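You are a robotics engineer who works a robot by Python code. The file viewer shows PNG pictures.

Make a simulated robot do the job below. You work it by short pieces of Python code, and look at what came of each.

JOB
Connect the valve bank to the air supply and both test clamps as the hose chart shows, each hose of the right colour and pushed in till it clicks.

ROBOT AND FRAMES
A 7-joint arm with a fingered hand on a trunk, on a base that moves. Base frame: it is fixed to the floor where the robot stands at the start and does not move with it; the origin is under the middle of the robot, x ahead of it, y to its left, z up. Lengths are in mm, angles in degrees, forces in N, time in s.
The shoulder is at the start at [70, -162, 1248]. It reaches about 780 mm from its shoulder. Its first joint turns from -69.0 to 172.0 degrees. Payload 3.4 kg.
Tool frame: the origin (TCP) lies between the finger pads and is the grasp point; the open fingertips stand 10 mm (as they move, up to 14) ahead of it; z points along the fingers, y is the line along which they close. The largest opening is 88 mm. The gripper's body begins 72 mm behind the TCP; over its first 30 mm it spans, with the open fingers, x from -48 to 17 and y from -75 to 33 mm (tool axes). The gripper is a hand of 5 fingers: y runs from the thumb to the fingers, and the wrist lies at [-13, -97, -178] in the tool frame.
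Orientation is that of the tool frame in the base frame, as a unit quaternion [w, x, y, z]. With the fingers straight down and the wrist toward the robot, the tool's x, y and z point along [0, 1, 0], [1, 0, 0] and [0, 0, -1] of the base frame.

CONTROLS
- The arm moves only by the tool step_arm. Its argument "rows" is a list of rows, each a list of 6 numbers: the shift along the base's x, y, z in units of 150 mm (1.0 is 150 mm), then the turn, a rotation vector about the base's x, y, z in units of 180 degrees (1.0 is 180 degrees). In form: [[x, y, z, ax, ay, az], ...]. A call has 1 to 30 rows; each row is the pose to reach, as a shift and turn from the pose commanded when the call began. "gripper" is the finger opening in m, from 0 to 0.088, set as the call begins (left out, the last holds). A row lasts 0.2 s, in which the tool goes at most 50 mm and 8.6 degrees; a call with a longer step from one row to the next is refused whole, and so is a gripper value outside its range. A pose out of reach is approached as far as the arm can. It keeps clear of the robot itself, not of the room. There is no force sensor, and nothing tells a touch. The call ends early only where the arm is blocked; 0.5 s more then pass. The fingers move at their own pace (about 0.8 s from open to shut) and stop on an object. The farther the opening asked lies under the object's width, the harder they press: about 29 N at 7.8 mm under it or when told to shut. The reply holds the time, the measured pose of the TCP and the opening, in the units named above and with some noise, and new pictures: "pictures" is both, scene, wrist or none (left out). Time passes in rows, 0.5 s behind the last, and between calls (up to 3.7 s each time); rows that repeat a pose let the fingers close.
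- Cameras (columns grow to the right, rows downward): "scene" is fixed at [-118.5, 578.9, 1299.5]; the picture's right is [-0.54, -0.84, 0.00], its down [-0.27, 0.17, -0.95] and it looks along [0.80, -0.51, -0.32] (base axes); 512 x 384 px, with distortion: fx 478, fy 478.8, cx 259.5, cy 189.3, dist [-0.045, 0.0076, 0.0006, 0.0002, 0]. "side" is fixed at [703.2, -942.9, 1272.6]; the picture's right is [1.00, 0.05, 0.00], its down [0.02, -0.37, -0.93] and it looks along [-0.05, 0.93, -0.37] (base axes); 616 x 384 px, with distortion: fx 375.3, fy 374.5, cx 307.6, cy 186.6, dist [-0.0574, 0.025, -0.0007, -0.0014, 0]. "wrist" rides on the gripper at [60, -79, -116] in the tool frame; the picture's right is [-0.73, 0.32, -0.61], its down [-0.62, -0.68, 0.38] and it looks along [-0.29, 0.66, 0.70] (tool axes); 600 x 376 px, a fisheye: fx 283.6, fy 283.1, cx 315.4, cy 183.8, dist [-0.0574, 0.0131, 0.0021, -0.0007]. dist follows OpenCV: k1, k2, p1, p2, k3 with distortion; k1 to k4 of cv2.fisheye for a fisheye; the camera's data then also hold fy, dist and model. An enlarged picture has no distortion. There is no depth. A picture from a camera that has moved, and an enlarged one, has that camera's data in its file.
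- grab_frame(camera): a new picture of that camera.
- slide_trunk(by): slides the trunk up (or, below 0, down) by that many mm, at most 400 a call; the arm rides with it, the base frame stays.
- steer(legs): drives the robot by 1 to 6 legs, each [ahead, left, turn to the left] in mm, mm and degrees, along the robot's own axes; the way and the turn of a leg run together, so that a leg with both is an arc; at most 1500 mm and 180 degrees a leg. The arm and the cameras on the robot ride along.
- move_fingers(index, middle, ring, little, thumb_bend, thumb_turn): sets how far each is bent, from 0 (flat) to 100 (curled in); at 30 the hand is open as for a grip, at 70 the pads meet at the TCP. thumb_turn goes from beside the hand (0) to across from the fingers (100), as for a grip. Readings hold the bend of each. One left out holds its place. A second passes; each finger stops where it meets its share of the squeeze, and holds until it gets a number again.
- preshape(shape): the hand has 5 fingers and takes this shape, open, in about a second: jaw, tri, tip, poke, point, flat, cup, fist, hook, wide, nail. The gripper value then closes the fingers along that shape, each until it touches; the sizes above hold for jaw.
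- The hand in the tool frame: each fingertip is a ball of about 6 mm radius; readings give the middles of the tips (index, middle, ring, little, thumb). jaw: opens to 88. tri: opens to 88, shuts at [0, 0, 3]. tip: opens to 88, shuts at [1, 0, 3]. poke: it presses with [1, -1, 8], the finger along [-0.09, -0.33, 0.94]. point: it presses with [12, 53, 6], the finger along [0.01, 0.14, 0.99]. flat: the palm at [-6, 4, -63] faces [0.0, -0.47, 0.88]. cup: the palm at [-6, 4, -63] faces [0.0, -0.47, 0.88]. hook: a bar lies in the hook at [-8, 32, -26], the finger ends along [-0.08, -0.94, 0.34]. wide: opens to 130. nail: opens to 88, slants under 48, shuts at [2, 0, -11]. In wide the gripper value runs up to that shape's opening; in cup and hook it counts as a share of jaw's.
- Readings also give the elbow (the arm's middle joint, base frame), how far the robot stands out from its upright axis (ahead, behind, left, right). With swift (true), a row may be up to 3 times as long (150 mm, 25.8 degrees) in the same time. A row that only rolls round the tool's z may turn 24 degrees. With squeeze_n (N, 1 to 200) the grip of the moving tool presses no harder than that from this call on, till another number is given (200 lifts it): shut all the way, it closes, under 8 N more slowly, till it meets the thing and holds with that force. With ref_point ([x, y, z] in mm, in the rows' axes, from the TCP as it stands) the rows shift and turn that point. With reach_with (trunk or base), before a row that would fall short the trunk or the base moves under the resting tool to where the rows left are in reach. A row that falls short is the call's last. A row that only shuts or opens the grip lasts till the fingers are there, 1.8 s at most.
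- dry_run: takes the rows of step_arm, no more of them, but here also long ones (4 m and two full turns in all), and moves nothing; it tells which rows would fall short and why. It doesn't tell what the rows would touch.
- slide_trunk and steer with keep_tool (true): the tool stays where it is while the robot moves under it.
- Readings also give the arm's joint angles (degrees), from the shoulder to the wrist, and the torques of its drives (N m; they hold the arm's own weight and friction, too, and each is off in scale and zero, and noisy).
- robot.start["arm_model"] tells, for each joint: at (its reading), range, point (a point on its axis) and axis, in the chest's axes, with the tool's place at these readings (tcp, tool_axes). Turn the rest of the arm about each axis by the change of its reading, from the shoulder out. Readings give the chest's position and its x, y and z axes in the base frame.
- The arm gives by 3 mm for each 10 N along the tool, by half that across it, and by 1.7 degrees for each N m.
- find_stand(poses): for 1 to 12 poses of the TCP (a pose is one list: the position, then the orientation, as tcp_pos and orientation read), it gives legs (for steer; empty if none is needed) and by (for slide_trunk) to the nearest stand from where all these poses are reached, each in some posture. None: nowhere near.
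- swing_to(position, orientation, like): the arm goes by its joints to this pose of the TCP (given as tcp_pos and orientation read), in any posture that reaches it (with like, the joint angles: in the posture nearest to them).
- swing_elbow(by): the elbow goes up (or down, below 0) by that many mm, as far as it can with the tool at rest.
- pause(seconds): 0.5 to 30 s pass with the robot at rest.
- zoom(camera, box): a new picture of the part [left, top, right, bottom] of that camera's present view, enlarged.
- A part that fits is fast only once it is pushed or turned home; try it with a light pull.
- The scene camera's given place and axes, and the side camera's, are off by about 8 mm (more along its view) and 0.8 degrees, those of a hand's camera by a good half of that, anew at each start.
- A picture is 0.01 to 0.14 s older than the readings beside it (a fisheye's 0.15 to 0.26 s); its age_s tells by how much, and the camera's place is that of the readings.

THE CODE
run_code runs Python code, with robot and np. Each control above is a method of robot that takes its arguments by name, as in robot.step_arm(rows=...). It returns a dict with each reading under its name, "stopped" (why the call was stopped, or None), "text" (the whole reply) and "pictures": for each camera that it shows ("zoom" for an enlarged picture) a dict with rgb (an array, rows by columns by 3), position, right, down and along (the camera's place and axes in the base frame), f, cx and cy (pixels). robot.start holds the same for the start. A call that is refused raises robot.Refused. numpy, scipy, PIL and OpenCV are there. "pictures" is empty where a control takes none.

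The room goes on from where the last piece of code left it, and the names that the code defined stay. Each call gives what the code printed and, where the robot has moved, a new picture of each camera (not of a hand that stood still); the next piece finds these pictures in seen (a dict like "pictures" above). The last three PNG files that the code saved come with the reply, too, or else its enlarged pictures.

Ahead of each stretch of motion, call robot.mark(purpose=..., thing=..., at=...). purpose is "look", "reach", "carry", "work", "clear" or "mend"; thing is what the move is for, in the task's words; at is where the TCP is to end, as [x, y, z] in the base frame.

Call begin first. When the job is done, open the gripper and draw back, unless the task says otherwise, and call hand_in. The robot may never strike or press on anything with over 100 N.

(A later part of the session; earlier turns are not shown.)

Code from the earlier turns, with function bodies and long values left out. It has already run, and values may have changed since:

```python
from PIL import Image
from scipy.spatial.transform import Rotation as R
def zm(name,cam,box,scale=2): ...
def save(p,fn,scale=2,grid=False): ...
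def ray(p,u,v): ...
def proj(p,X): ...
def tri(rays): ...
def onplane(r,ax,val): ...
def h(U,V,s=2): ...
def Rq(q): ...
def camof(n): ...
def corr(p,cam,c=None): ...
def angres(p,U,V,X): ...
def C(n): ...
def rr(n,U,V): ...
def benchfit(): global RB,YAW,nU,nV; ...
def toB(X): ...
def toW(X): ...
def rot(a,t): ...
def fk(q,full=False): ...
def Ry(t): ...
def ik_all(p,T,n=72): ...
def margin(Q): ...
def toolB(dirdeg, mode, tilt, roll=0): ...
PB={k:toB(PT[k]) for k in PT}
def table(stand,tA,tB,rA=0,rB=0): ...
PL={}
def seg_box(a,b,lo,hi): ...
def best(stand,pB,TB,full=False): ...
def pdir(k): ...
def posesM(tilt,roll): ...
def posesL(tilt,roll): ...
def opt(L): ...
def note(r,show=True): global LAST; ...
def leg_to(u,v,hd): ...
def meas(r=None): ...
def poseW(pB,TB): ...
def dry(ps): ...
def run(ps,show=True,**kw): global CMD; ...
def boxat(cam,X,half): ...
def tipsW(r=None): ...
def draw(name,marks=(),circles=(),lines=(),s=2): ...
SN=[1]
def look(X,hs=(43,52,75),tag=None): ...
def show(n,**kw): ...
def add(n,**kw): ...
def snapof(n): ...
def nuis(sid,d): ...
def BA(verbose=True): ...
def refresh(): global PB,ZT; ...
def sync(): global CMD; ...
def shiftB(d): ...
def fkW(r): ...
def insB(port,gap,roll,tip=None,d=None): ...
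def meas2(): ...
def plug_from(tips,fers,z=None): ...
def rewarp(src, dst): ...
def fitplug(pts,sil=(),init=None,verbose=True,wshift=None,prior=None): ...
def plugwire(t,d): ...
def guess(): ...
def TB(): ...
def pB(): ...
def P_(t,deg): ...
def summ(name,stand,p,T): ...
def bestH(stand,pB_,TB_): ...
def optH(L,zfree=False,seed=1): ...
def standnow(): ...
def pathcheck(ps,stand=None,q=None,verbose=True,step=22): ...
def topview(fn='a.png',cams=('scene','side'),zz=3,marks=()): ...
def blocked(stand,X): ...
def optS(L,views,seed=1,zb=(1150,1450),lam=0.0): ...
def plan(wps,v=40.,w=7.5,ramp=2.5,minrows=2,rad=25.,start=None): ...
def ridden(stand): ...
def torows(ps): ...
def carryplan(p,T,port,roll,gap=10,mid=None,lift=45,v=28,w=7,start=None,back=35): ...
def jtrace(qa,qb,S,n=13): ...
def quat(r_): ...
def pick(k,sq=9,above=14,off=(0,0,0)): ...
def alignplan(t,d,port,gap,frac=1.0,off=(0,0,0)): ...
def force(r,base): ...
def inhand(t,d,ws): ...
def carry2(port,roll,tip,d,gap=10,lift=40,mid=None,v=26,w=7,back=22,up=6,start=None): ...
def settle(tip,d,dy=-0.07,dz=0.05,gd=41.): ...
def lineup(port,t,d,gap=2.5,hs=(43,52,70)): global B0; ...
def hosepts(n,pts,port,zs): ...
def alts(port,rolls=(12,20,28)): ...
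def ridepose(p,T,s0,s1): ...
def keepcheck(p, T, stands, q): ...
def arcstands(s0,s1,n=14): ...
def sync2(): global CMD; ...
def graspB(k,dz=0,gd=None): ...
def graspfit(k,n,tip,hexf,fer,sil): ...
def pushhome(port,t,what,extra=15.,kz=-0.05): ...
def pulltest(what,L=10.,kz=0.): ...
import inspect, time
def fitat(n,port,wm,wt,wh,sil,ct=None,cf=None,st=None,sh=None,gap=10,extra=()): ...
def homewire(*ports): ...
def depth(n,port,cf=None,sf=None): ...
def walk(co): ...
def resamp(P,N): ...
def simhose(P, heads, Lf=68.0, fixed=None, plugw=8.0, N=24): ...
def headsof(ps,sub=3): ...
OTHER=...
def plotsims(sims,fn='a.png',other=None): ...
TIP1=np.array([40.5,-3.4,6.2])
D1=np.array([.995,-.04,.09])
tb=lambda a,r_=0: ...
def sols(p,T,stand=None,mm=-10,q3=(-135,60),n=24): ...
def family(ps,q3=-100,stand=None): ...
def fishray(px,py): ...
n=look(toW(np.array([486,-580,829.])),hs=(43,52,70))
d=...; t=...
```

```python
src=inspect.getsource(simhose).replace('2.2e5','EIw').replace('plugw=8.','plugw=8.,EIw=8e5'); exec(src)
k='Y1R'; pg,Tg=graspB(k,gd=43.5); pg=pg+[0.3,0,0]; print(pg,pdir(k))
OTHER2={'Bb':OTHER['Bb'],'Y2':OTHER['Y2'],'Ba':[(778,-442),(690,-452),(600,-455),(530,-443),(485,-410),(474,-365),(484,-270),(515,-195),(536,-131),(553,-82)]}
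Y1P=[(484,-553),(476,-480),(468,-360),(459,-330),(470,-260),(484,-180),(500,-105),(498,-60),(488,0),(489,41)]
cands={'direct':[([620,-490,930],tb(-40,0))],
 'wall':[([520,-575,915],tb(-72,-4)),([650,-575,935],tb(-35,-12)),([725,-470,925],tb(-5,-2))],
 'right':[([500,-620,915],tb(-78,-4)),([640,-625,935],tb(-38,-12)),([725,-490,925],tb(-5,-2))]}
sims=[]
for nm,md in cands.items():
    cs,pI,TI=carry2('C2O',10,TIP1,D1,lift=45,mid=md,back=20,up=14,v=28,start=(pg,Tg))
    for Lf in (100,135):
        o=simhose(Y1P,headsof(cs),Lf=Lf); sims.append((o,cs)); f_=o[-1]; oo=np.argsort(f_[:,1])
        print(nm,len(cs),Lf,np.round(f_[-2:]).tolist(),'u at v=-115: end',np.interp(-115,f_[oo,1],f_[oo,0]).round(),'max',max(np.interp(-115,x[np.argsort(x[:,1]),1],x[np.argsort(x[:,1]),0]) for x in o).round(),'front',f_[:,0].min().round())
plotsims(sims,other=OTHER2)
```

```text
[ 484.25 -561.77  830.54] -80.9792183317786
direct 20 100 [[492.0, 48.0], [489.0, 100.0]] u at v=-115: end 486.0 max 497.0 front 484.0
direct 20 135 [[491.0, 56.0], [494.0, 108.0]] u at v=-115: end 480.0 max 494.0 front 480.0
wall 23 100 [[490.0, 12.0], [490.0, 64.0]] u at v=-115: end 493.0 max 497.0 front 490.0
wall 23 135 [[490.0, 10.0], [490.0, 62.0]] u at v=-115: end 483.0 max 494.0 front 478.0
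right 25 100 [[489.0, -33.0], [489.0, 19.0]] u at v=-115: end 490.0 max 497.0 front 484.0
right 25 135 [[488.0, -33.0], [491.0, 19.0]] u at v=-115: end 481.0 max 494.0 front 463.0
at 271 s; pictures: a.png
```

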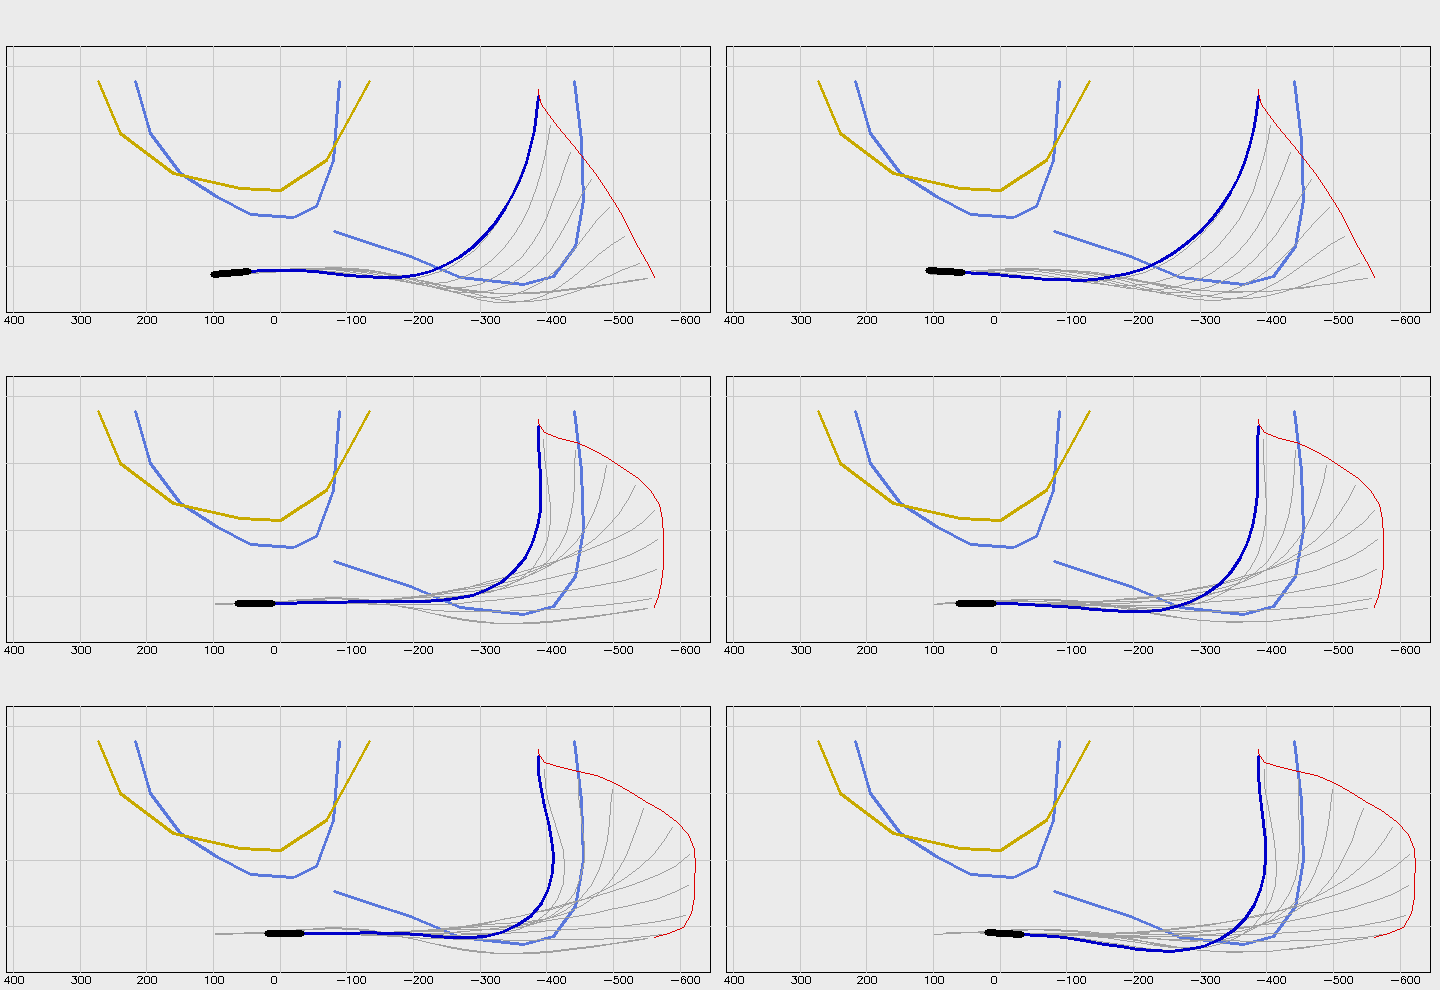

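```python
pc_,Tc_=pB(),TB()
pre=[shiftB([2,0,0])]
ap=plan([poseW(pc_+[-6,-7,32],Tc_),poseW([640,-505,908],tb(-42,-8)),poseW(pg+[0,0,34],Tg),poseW(pg,Tg)],v=32,w=7,start=list(pre[-1]),ramp=2.5)
ap+=ap[-1:]*2
md=[([522,-572,915],tb(-72,-6)),([648,-562,935],tb(-35,-12)),([724,-462,925],tb(-5,-2))]
cs,pI,TI=carry2('C2O',10,TIP1,D1,lift=45,mid=md,back=20,up=14,v=28,start=(pg,Tg))
al=pre+ap+cs; print(len(ap),len(cs)); dry(al[1::2][:30])
Qa=family(al,-105); Qb=family(al,-78)
for (p,q),qa,qb in zip(al,Qa,Qb): print(np.round(toB(p)),np.round(qa),np.round(qb))
```

```text
18 23
dry 21 every row is in reach
fingertips at the last pose, as now bent (base frame): [[842.0, -219.0, 874.0], [826.0, -220.0, 874.0], [808.0, -223.0, 931.0], [798.0, -224.0, 935.0], [832.0, -201.0, 878.0]]
[ 785. -442.  878.] [  15.   79. -106.   82. -132.   27.   20.] [  -4.   79.  -82.   82. -131.   30.   14.]
[ 784. -443.  884.] [  15.   80. -106.   84. -133.   27.   20.] [  -7.   80.  -79.   84. -132.   30.   14.]
[ 778. -448.  901.] [  12.   84. -102.   88. -135.   29.   22.] [  -6.   84.  -82.   88. -134.   30.   19.]
[ 755. -458.  909.] [   7.   85.  -97.   92. -131.   33.   24.] [ -15.   85.  -74.   92. -131.   34.   21.]
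[ 733. -467.  910.] [   6.   84.  -97.   93. -126.   35.   25.] [ -13.   84.  -76.   93. -126.   37.   23.]
[ 711. -476.  909.] [   5.   83.  -97.   94. -121.   37.   27.] [ -12.   83.  -78.   94. -121.   39.   25.]
[ 689. -485.  909.] [  17.   81. -112.   93. -114.   37.   29.] [ -10.   82.  -81.   93. -116.   41.   26.]
[ 667. -494.  908.] [  14.   80. -110.   93. -108.   38.   30.] [  -9.   80.  -83.   93. -110.   42.   28.]
[ 643. -504.  906.] [   9.   78. -107.   92. -103.   37.   31.] [ -11.   79.  -83.   92. -105.   41.   29.]
[ 617. -513.  901.] [   3.   77. -104.   91.  -99.   33.   33.] [ -14.   77.  -83.   91. -102.   38.   32.]
[ 590. -523.  894.] [  -3.   75. -101.   89.  -96.   28.   36.] [-18.  75. -82.  89. -99.  32.  34.]
[ 564. -533.  887.] [  -3.   72. -107.   87.  -89.   20.   37.] [-22.  73. -82.  87. -95.  26.  36.]
[ 537. -543.  879.] [  -8.   70. -105.   85.  -81.   14.   33.] [-30.  70. -76.  85. -91.  22.  35.]
[ 511. -552.  871.] [ -13.   66. -104.   82.  -58.    8.   16.] [-31.  67. -78.  82. -80.  16.  30.]
[ 486. -561.  855.] [ -16.   61. -105.   76.   -7.    8.  -30.] [-34.  61. -77.  76. -63.  14.  15.]
[ 484. -562.  837.] [ -15.   58. -106.   70.   -1.   10.  -34.] [-33.  58. -76.  70. -58.  16.  10.]
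[ 484. -562.  831.] [ -15.   56. -106.   68.   -1.   11.  -33.] [-32.  57. -77.  68. -55.  17.   7.]
[ 484. -562.  831.] [ -15.   56. -106.   68.   -1.   11.  -33.] [-32.  57. -77.  68. -55.  17.   7.]
[ 484. -562.  831.] [ -15.   56. -106.   68.   -1.   11.  -33.] [-32.  57. -77.  68. -55.  17.   7.]
[ 484. -562.  835.] [ -15.   57. -106.   69.   -1.   11.  -34.] [-33.  57. -76.  69. -57.  16.   9.]
[ 484. -562.  843.] [ -16.   59. -106.   72.   -2.    9.  -34.] [-31.  59. -80.  72. -54.  14.   8.]
[ 484. -562.  849.] [ -16.   60. -105.   74.   -2.    8.  -33.] [-33.  60. -78.  74. -58.  14.  11.]
[ 486. -562.  869.] [ -18.   64. -103.   79.   -9.    6.  -29.] [-34.  64. -79.  79. -61.  12.  15.]
[ 500. -566.  892.] [ -15.   68. -107.   83.  -18.    8.  -23.] [-35.  69. -78.  83. -62.  14.  12.]
[ 521. -570.  908.] [ -14.   72. -105.   85.  -43.   12.   -5.] [-33.  73. -80.  85. -64.  17.  10.]
[ 544. -570.  917.] [ -11.   75. -105.   87.  -63.   16.    9.] [-34.  75. -76.  87. -76.  22.  16.]
[ 567. -568.  922.] [  -6.   77. -107.   88.  -77.   20.   18.] [-32.  77. -75.  88. -85.  27.  21.]
[ 590. -567.  926.] [  -1.   78. -110.   89.  -87.   25.   23.] [-30.  78. -75.  89. -93.  31.  23.]
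[ 612. -565.  929.] [  -5.   80. -102.   89.  -96.   31.   25.] [-27.  80. -76.  89. -99.  36.  24.]
[ 634. -559.  932.] [   2.   81. -106.   91. -103.   35.   27.] [ -23.   81.  -77.   91. -105.   39.   25.]
[ 654. -547.  933.] [   9.   81. -111.   93. -110.   38.   29.] [ -19.   82.  -80.   93. -112.   42.   26.]
[ 672. -530.  932.] [   3.   83. -101.   95. -118.   43.   30.] [ -13.   83.  -83.   95. -119.   45.   28.]
[ 688. -509.  930.] [  11.   83. -108.   97. -125.   45.   32.] [ -22.   83.  -70.   97. -126.   49.   28.]
[ 704. -487.  927.] [  20.   83. -114.   99. -131.   47.   33.] [ -16.   83.  -75.   99. -132.   51.   28.]
[ 718. -465.  923.] [  11.   83. -102.  100. -135.   49.   30.] [  -7.   83.  -81.  100. -136.   51.   28.]
[ 729. -441.  915.] [  19.   83. -108.  100. -138.   48.   29.] [ -15.   83.  -71.  100. -138.   51.   25.]
[ 737. -418.  905.] [  25.   81. -112.   99. -138.   45.   28.] [  -5.   82.  -79.   99. -138.   49.   24.]
[ 746. -395.  894.] [  17.   80. -102.   97. -137.   44.   24.] [  -8.   80.  -73.   97. -137.   47.   19.]
[ 760. -388.  882.] [  21.   79. -105.   92. -134.   41.   21.] [   0.   79.  -80.   92. -134.   44.   16.]
[ 766. -388.  878.] [  22.   78. -105.   90. -132.   40.   20.] [   3.   78.  -82.   90. -133.   43.   15.]
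[ 766. -388.  878.] [  22.   78. -105.   90. -132.   40.   20.] [   3.   78.  -82.   90. -133.   43.   15.]
[ 766. -388.  878.] [  22.   78. -105.   90. -132.   40.   20.] [   3.   78.  -82.   90. -133.   43.   15.]
at 271 s; pictures: scene, wrist, side
```

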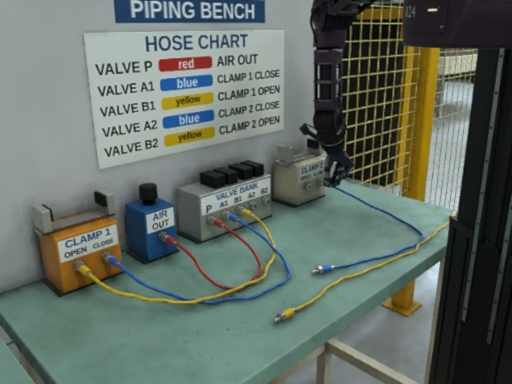

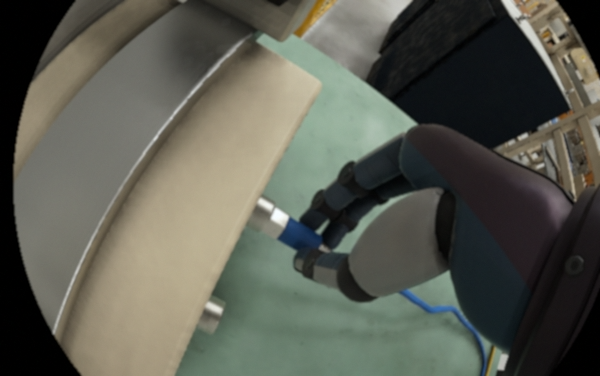

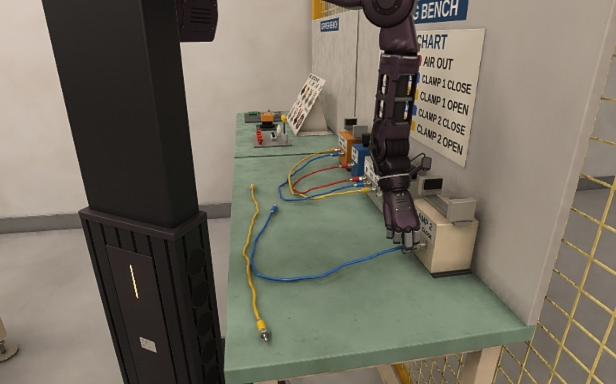

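```python
def retime(wps,start,v=30.,w=7.,dq=14.,q3=-92,ramp=2.2,stand=None):
    f=[tuple(start)]+plan(wps,v=v/4,w=w/4,ramp=0.5,start=list(start))
    Q=family(f,q3,stand); P=np.array([p for p,_ in f]); Rs=R.concatenate([q for _,q in f])
    from scipy.ndimage import uniform_filter1d
    Qs=uniform_filter1d(Q,5,axis=0,mode='nearest')
    c=np.maximum.reduce([np.linalg.norm(np.diff(P,axis=0),axis=1)/v,np.degrees((Rs[1:]*Rs[:-1].inv()).magnitude())/w,np.abs(np.diff(Qs,axis=0)).max(1)/dq])+1e-6
    s=np.concatenate([[0],np.cumsum(c)]); n=int(np.ceil(s[-1]+ramp)); kk=np.arange(n)+.5; sp=np.minimum(1,np.minimum(kk/ramp,(n-kk)/ramp)); ss=np.minimum(np.cumsum(sp)/sp.sum()*s[-1],s[-1])
    from scipy.spatial.transform import Slerp
    sl=Slerp(s,Rs); return [(np.array([np.interp(x,s,P[:,j]) for j in range(3)]),sl(x)) for x in ss]
Tg=tb(pdir(k),0)
ap=retime([poseW(pc_+[-6,-7,32],Tc_),poseW([640,-505,908],tb(-44,-10)),poseW(pg+[0,0,38],tb(pdir(k),-6)),poseW(pg,Tg)],pre[-1],v=32)
ap+=ap[-1:]*2
Qa=family(ap,-92)
for (p,q),qa in zip(ap,Qa): print(np.round(toB(p)),np.round(qa))
d_=dry(ap)
if 'every row is in reach' in d_['text']:
    robot.mark(purpose='clear',thing='blue hose plug in clamp 2 CLOSE',at=[float(x) for x in pre[-1][0]])
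    r=run(pre,gripper=0.028); print(r['fingertips'])
    robot.mark(purpose='reach',thing='right plug of the second yellow hose',at=[float(x) for x in ap[-1][0]])
    r=run(ap); print(r['fingertips'])
    n=look(toW(PL[k][0]-25*PL[k][1])); show(n,lines=plugwire(*PL[k])); print(n)
```

```text
[ 784. -443.  885.] [   4.   81.  -92.   84. -132.   29.   17.]
[ 775. -449.  903.] [  11.   84. -101.   89. -134.   29.   22.]
[ 753. -459.  910.] [   8.   85.  -98.   92. -130.   33.   23.]
[ 733. -467.  910.] [   8.   84.  -99.   93. -124.   36.   24.]
[ 712. -476.  909.] [   7.   83.  -99.   93. -118.   38.   25.]
[ 692. -484.  909.] [   7.   82.  -99.   93. -112.   40.   25.]
[ 671. -492.  909.] [  -6.   80.  -85.   92. -107.   43.   25.]
[ 648. -501.  907.] [   3.   79.  -98.   90. -100.   41.   26.]
[ 623. -511.  903.] [ -2.  77. -96.  89. -94.  38.  26.]
[ 595. -521.  897.] [ -8.  75. -93.  87. -88.  34.  25.]
[ 566. -532.  889.] [-13.  73. -91.  85. -80.  28.  22.]
[ 538. -542.  882.] [-18.  70. -91.  82. -68.  23.  15.]
[ 517. -550.  876.] [-21.  68. -91.  79. -55.  20.   5.]
[ 500. -556.  869.] [-22.  65. -92.  76. -41.  18.  -6.]
[ 487. -561.  858.] [-23.  62. -93.  72. -25.  17. -18.]
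[ 484. -562.  838.] [-25.  58. -90.  68. -22.  15. -22.]
[ 484. -562.  831.] [-25.  57. -91.  66. -18.  15. -26.]
[ 484. -562.  831.] [-25.  57. -91.  66. -18.  15. -26.]
[ 484. -562.  831.] [-25.  57. -91.  66. -18.  15. -26.]
dry 19 every row is in reach
fingertips at the last pose, as now bent (base frame): [[590.0, -454.0, 827.0], [586.0, -440.0, 827.0], [588.0, -416.0, 882.0], [585.0, -406.0, 886.0], [606.0, -441.0, 829.0]]
t 272.0 stopped None tcpB [ 785.2  -442.69  878.8 ] w 17.5 q [17.0, 79.1, -108.1, 81.8, -131.2, 26.5, 19.8]
  err pos [-0.16 -0.75  0.33] rot [-0.06  0.01 -0.2 ]
[[6.2, 15.1, 2.7], [-7.0, 14.6, 2.8], [-20.9, -4.8, -49.8], [-31.0, -6.4, -55.7], [1.0, -15.3, 1.4]]
t 276.2 stopped None tcpB [ 484.01 -562.33  830.2 ] w 26.8 q [-29.8, 56.7, -81.9, 65.9, -33.8, 16.1, -13.5]
  err pos [-0.24 -0.55 -0.34] rot [-0.1   0.02  0.1 ]
[[7.1, 19.3, 4.2], [-6.6, 19.7, 2.7], [-20.9, -6.1, -45.5], [-29.8, -7.1, -52.0], [0.3, -21.0, 2.6]]
96
at 276 s; pictures: scene, wrist, side, a.png, b.png, c.png
```

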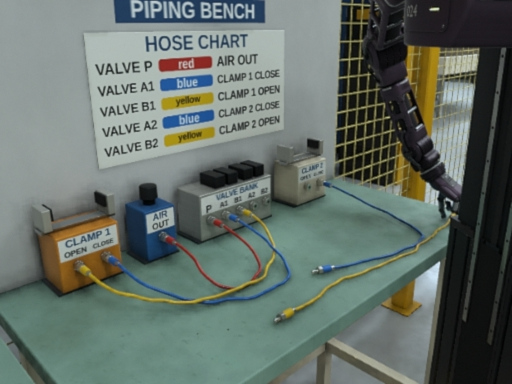

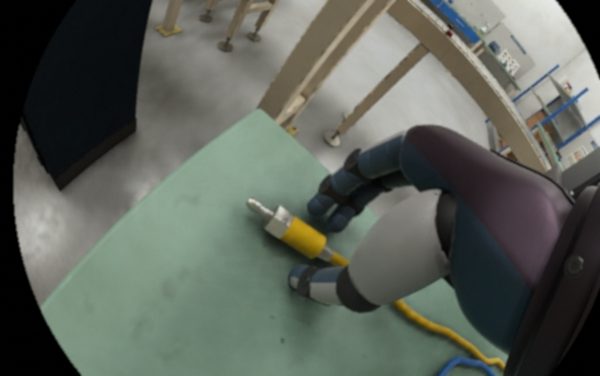

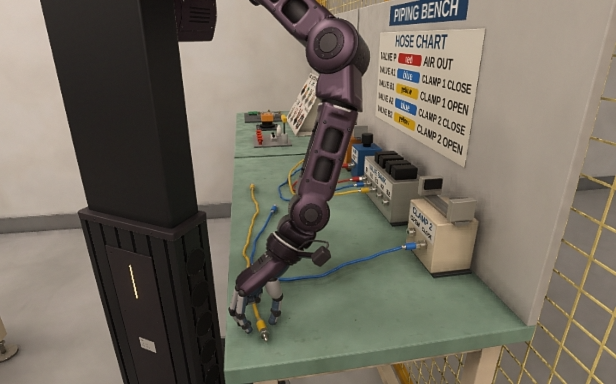

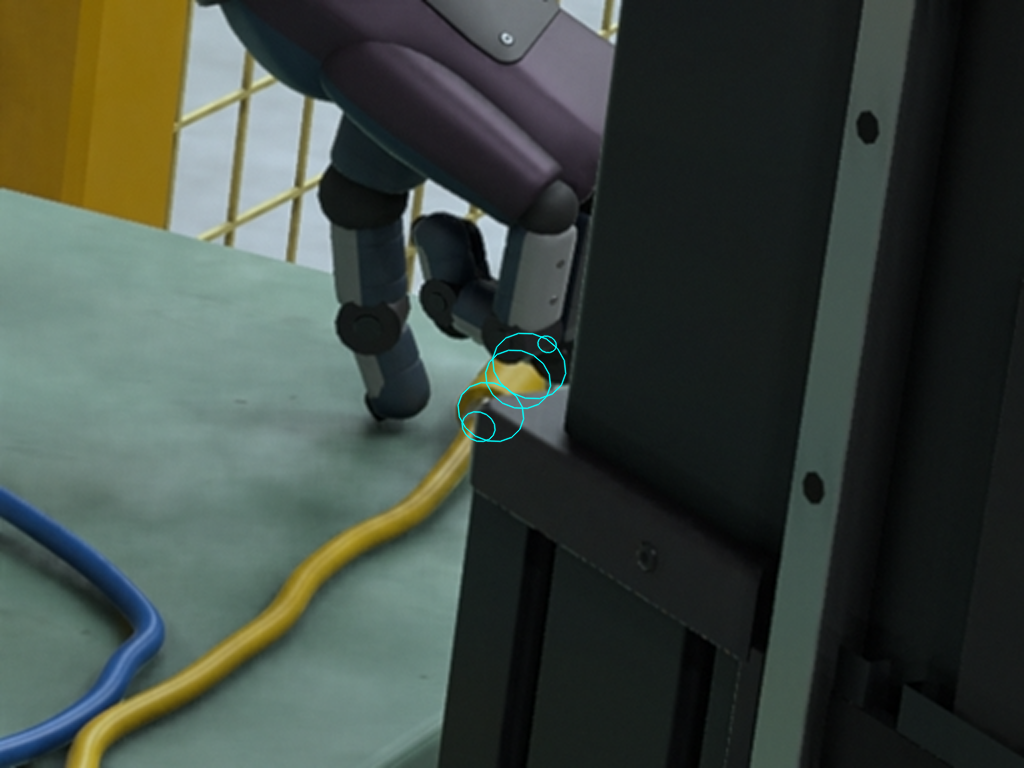

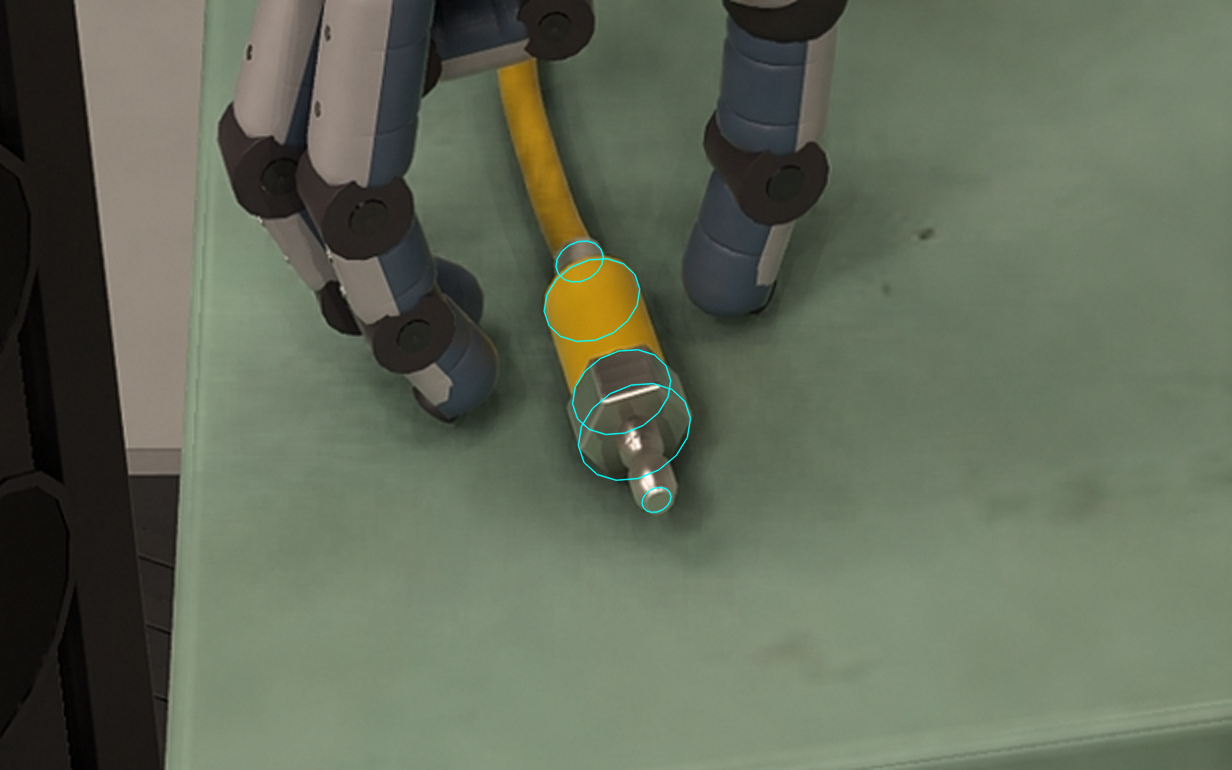

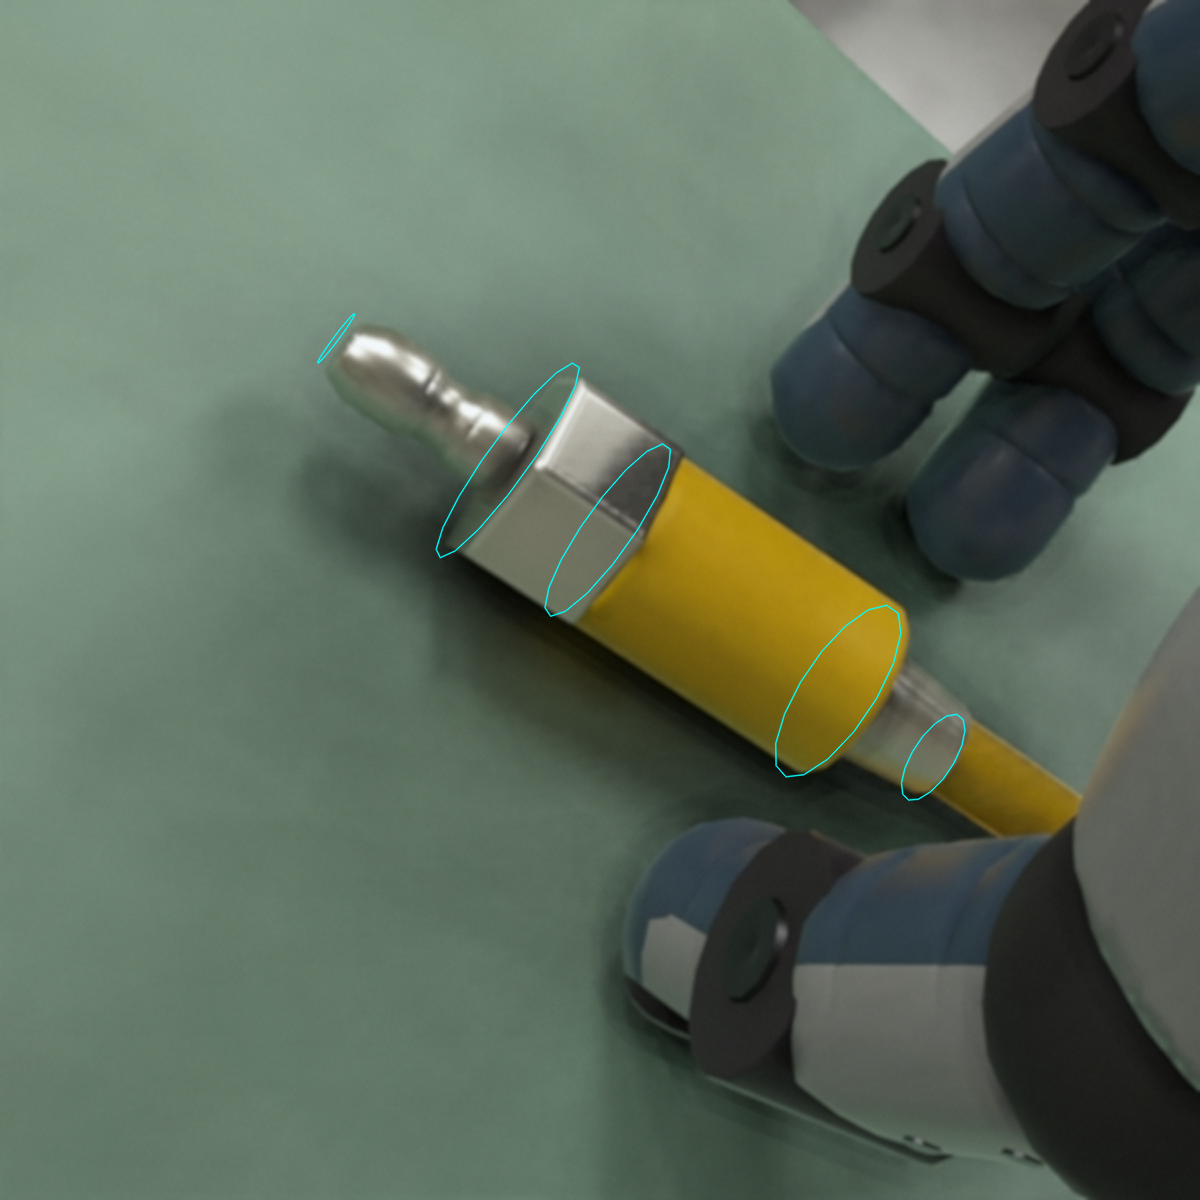

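```python
gd_,off_=graspfit('Y1R',96,(341,351),(515,464),(947,757),[(708,475),(872,585),(603,641),(774,757)])
if 39.8<gd_<42.8 and abs(off_[1]+1.5)<2:
    r=run([shiftB([0,0,0])],gripper=0.0,squeeze_n=9); print(r['fingertips'],r['bend'])
    n=look(toW(PL[k][0]-25*PL[k][1])); Image.fromarray(draw(f'w{n}')).save('c.png'); print(n)
```

```text
tip [ 491.99 -604.43  830.27] yaw,pitch [-80.42   2.55] wshift [ 0.46 -0.72  0.15] sd [0.23 0.3  0.28 0.29 0.39] maxres 1.9
GD 41.6 axis at TCP [ 0.   -1.43  1.63] dir [ 1.   -0.01  0.08]
t 278.2 stopped None tcpB [ 485.17 -561.76  829.9 ] w 8.7 q [-29.7, 56.7, -81.9, 65.7, -33.8, 16.2, -13.4]
  err pos [ 0.91  0.01 -0.64] rot [-0.1   0.02  0.1 ]
[[8.3, 10.0, 4.2], [-7.3, 8.2, 2.9], [-20.7, -5.3, -51.1], [-29.9, -7.1, -55.9], [-0.1, -10.9, 1.5]] [66.0, 69.0, 99.0, 100.0, 65.0, 100.0]
97
at 278 s; pictures: scene, wrist, side, c.png
```

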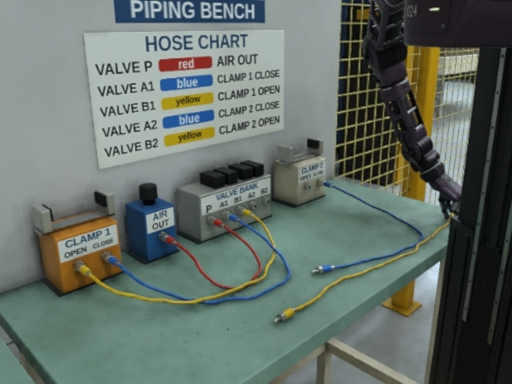

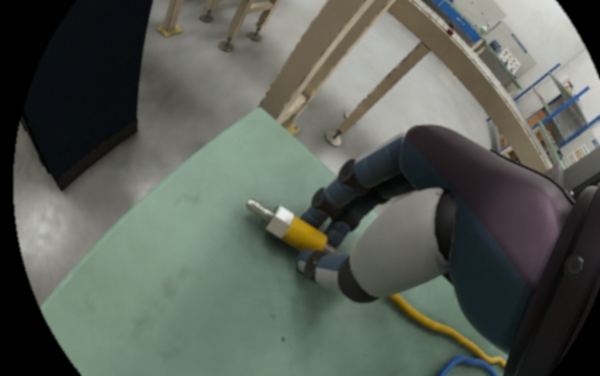

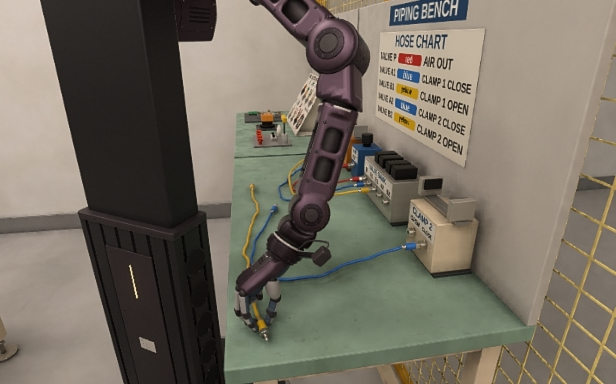

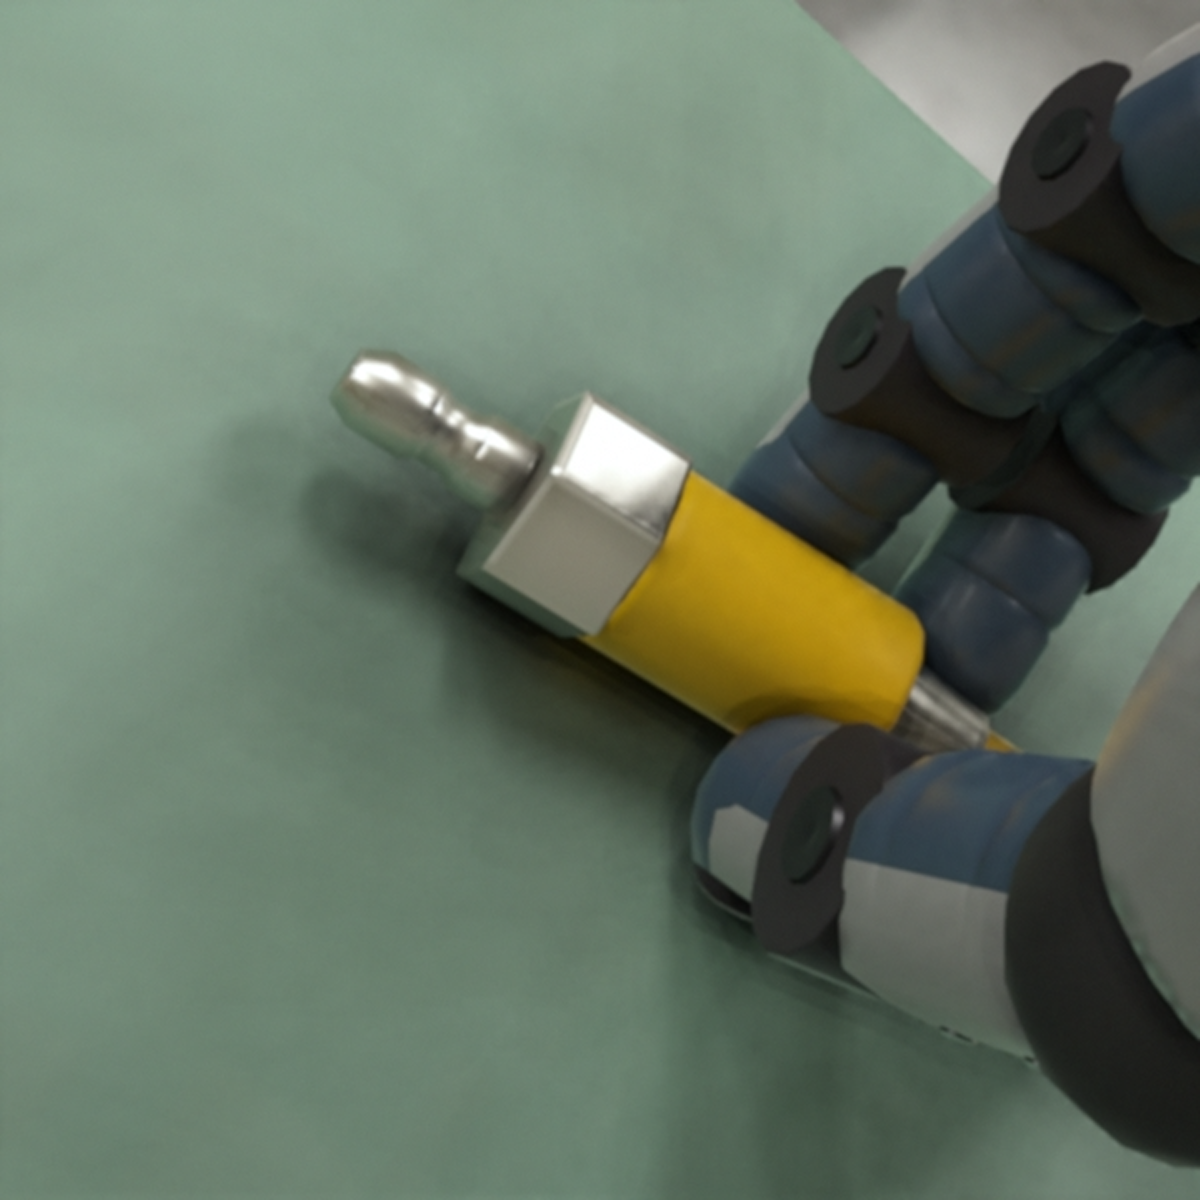

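```python
pc_,Tc_=pB(),TB()
pI,TI=insB('C2O',10,10,np.array([41.2,-3.5,5.0]),np.array([.995,-.06,.07]))
pr=[poseW(pc_+[0,0,4],Tc_),poseW(pc_+[0,0,12],Tc_)]
cs=pr+retime([poseW(pc_+[0,0,45],tb(pdir(k),-6)),poseW([522,-572,915],tb(-72,-10)),poseW([648,-562,935],tb(-35,-12)),poseW([724,-462,925],tb(-5,-2)),poseW(pI+[-20,0,14],TI),poseW(pI,TI)],pr[-1],v=28,ramp=2.0)
cs+=cs[-1:]*2; print(len(cs))
d_=dry(cs)
if 'every row is in reach' in d_['text']:
    robot.mark(purpose='carry',thing='yellow hose plug to clamp 2 OPEN',at=[float(x) for x in cs[-1][0]])
    r=run(cs); print(r['fingertips'],r['joint torques'])
    n=look(meas()[0]+toW(np.array([25,0,0.])),hs=(43,52,70)); show(n,marks=[toW(PB['C2O'])]); print(n)
```

```text
23
dry 23 every row is in reach
fingertips at the last pose, as now bent (base frame): [[841.0, -219.0, 873.0], [826.0, -220.0, 873.0], [808.0, -218.0, 929.0], [799.0, -219.0, 933.0], [829.0, -201.0, 878.0]]
t 283.8 stopped None tcpB [ 765.69 -388.32  878.2 ] w 8.6 q [16.1, 78.0, -97.9, 88.9, -128.1, 40.1, 14.4]
  err pos [ 0.78 -1.11  0.02] rot [ 0.1   0.09 -0.05]
[[7.3, 10.7, 3.5], [-7.3, 8.2, 2.9], [-20.8, -4.5, -55.0], [-30.5, -4.3, -58.4], [0.6, -11.8, 1.9]] [0.95, 11.09, 0.95, 0.36, -0.02, 0.2, 0.04]
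98
at 284 s; pictures: scene, wrist, side, a.png, b.png, c.png
```

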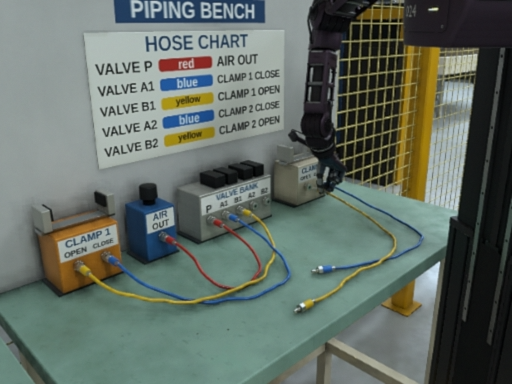

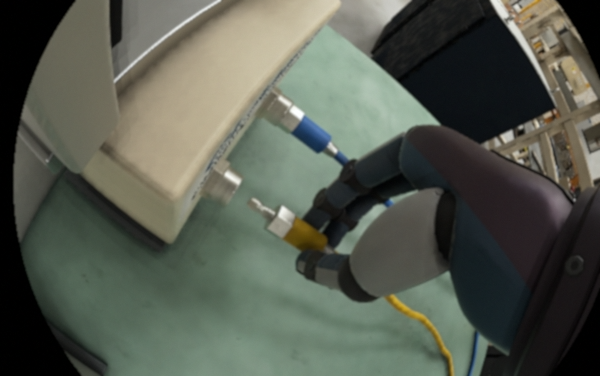

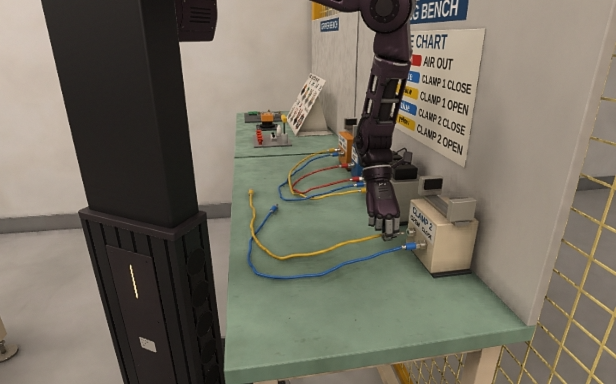

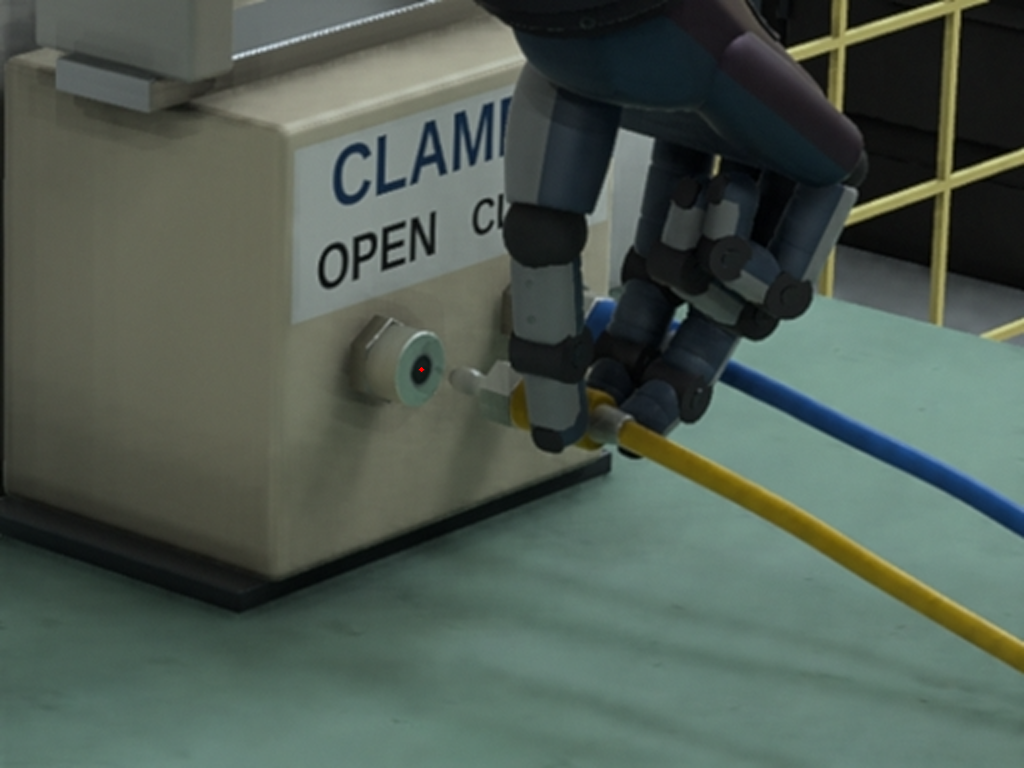

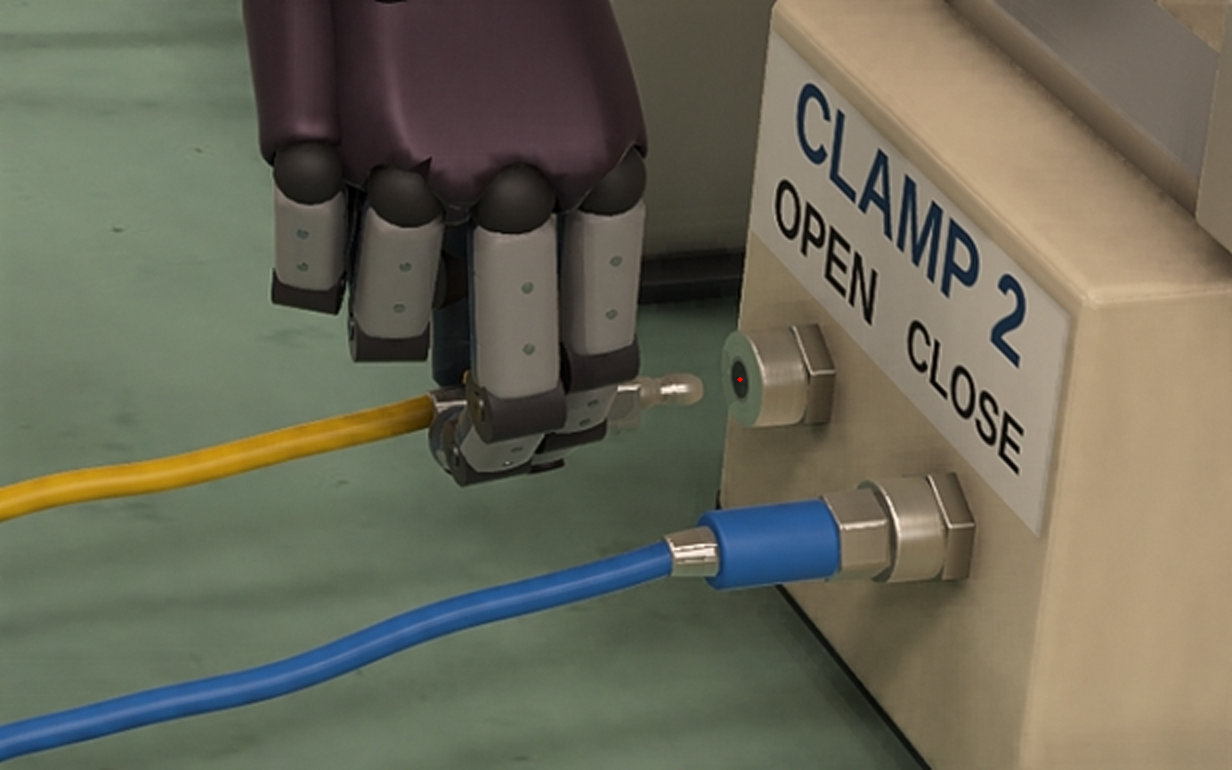

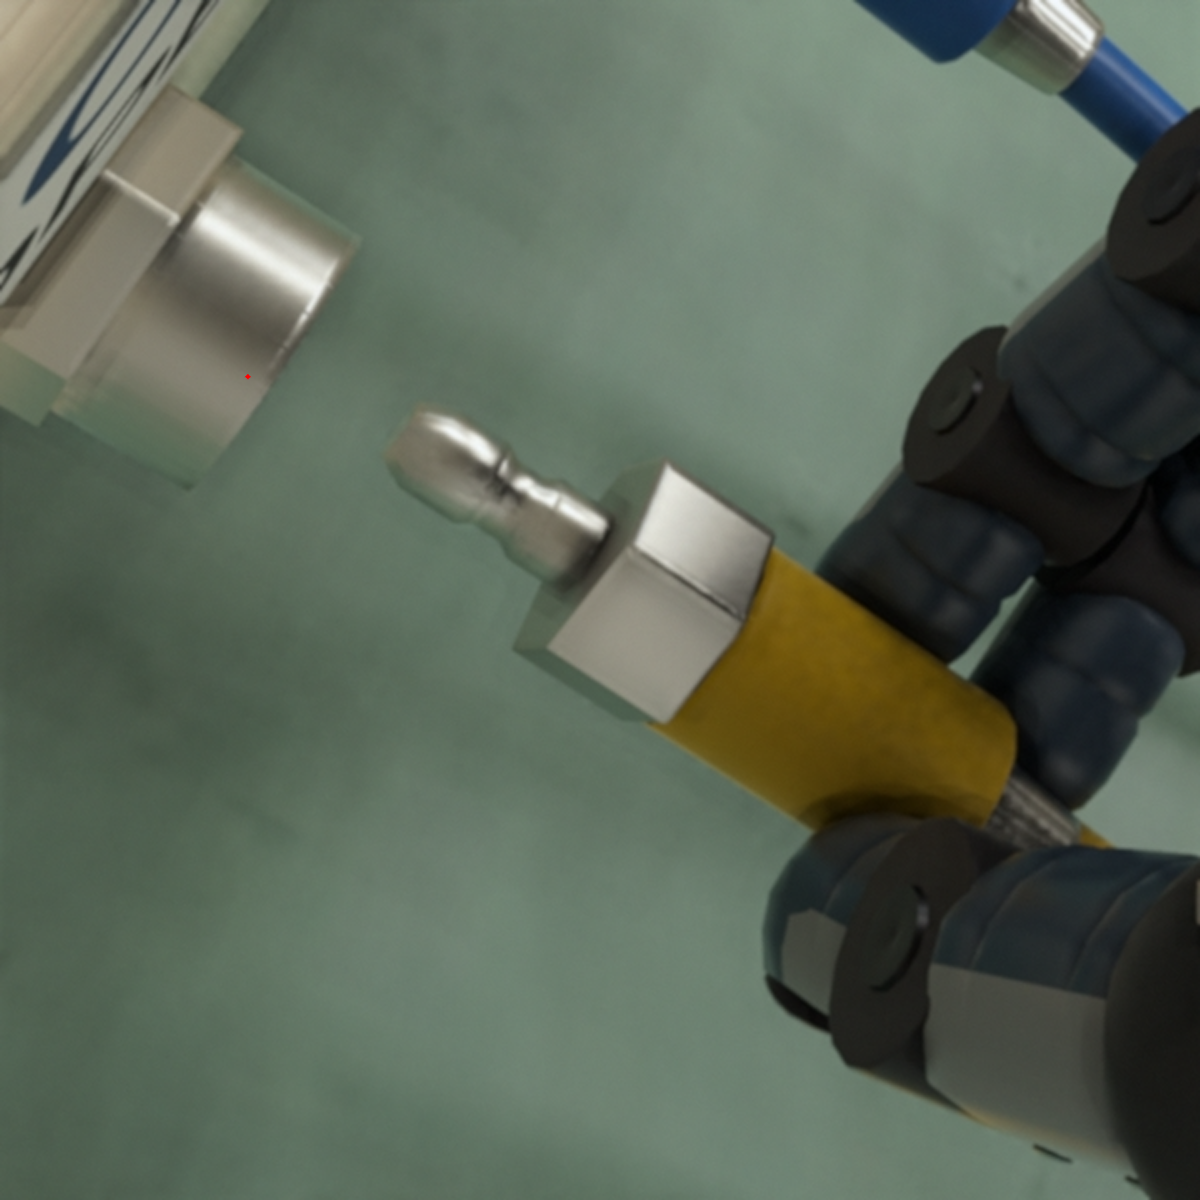

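```python
t,d,ws=fitat(98,'C2O',(276,364),(402,432),(587,555),[(795,562),(990,695),(672,738),(790,814)],ct=(455,376),cf=(625,432),st=(702,387),sh=(640,396),extra=[('s98',432,413,52)])
```

```text
tip [ 808.58 -387.49  875.97] yaw,pitch [-1.49  1.28] wshift [1.34 1.14 0.56] sd [0.16 0.24 0.23 0.35 0.4 ] maxres 4.3
tip-port [-7.92 -1.63 -0.32] inhand (array([41.34, -2.34,  4.98]), array([ 1.  , -0.04,  0.04]))
at 284 s; pictures: a.png, b.png, c.png
```

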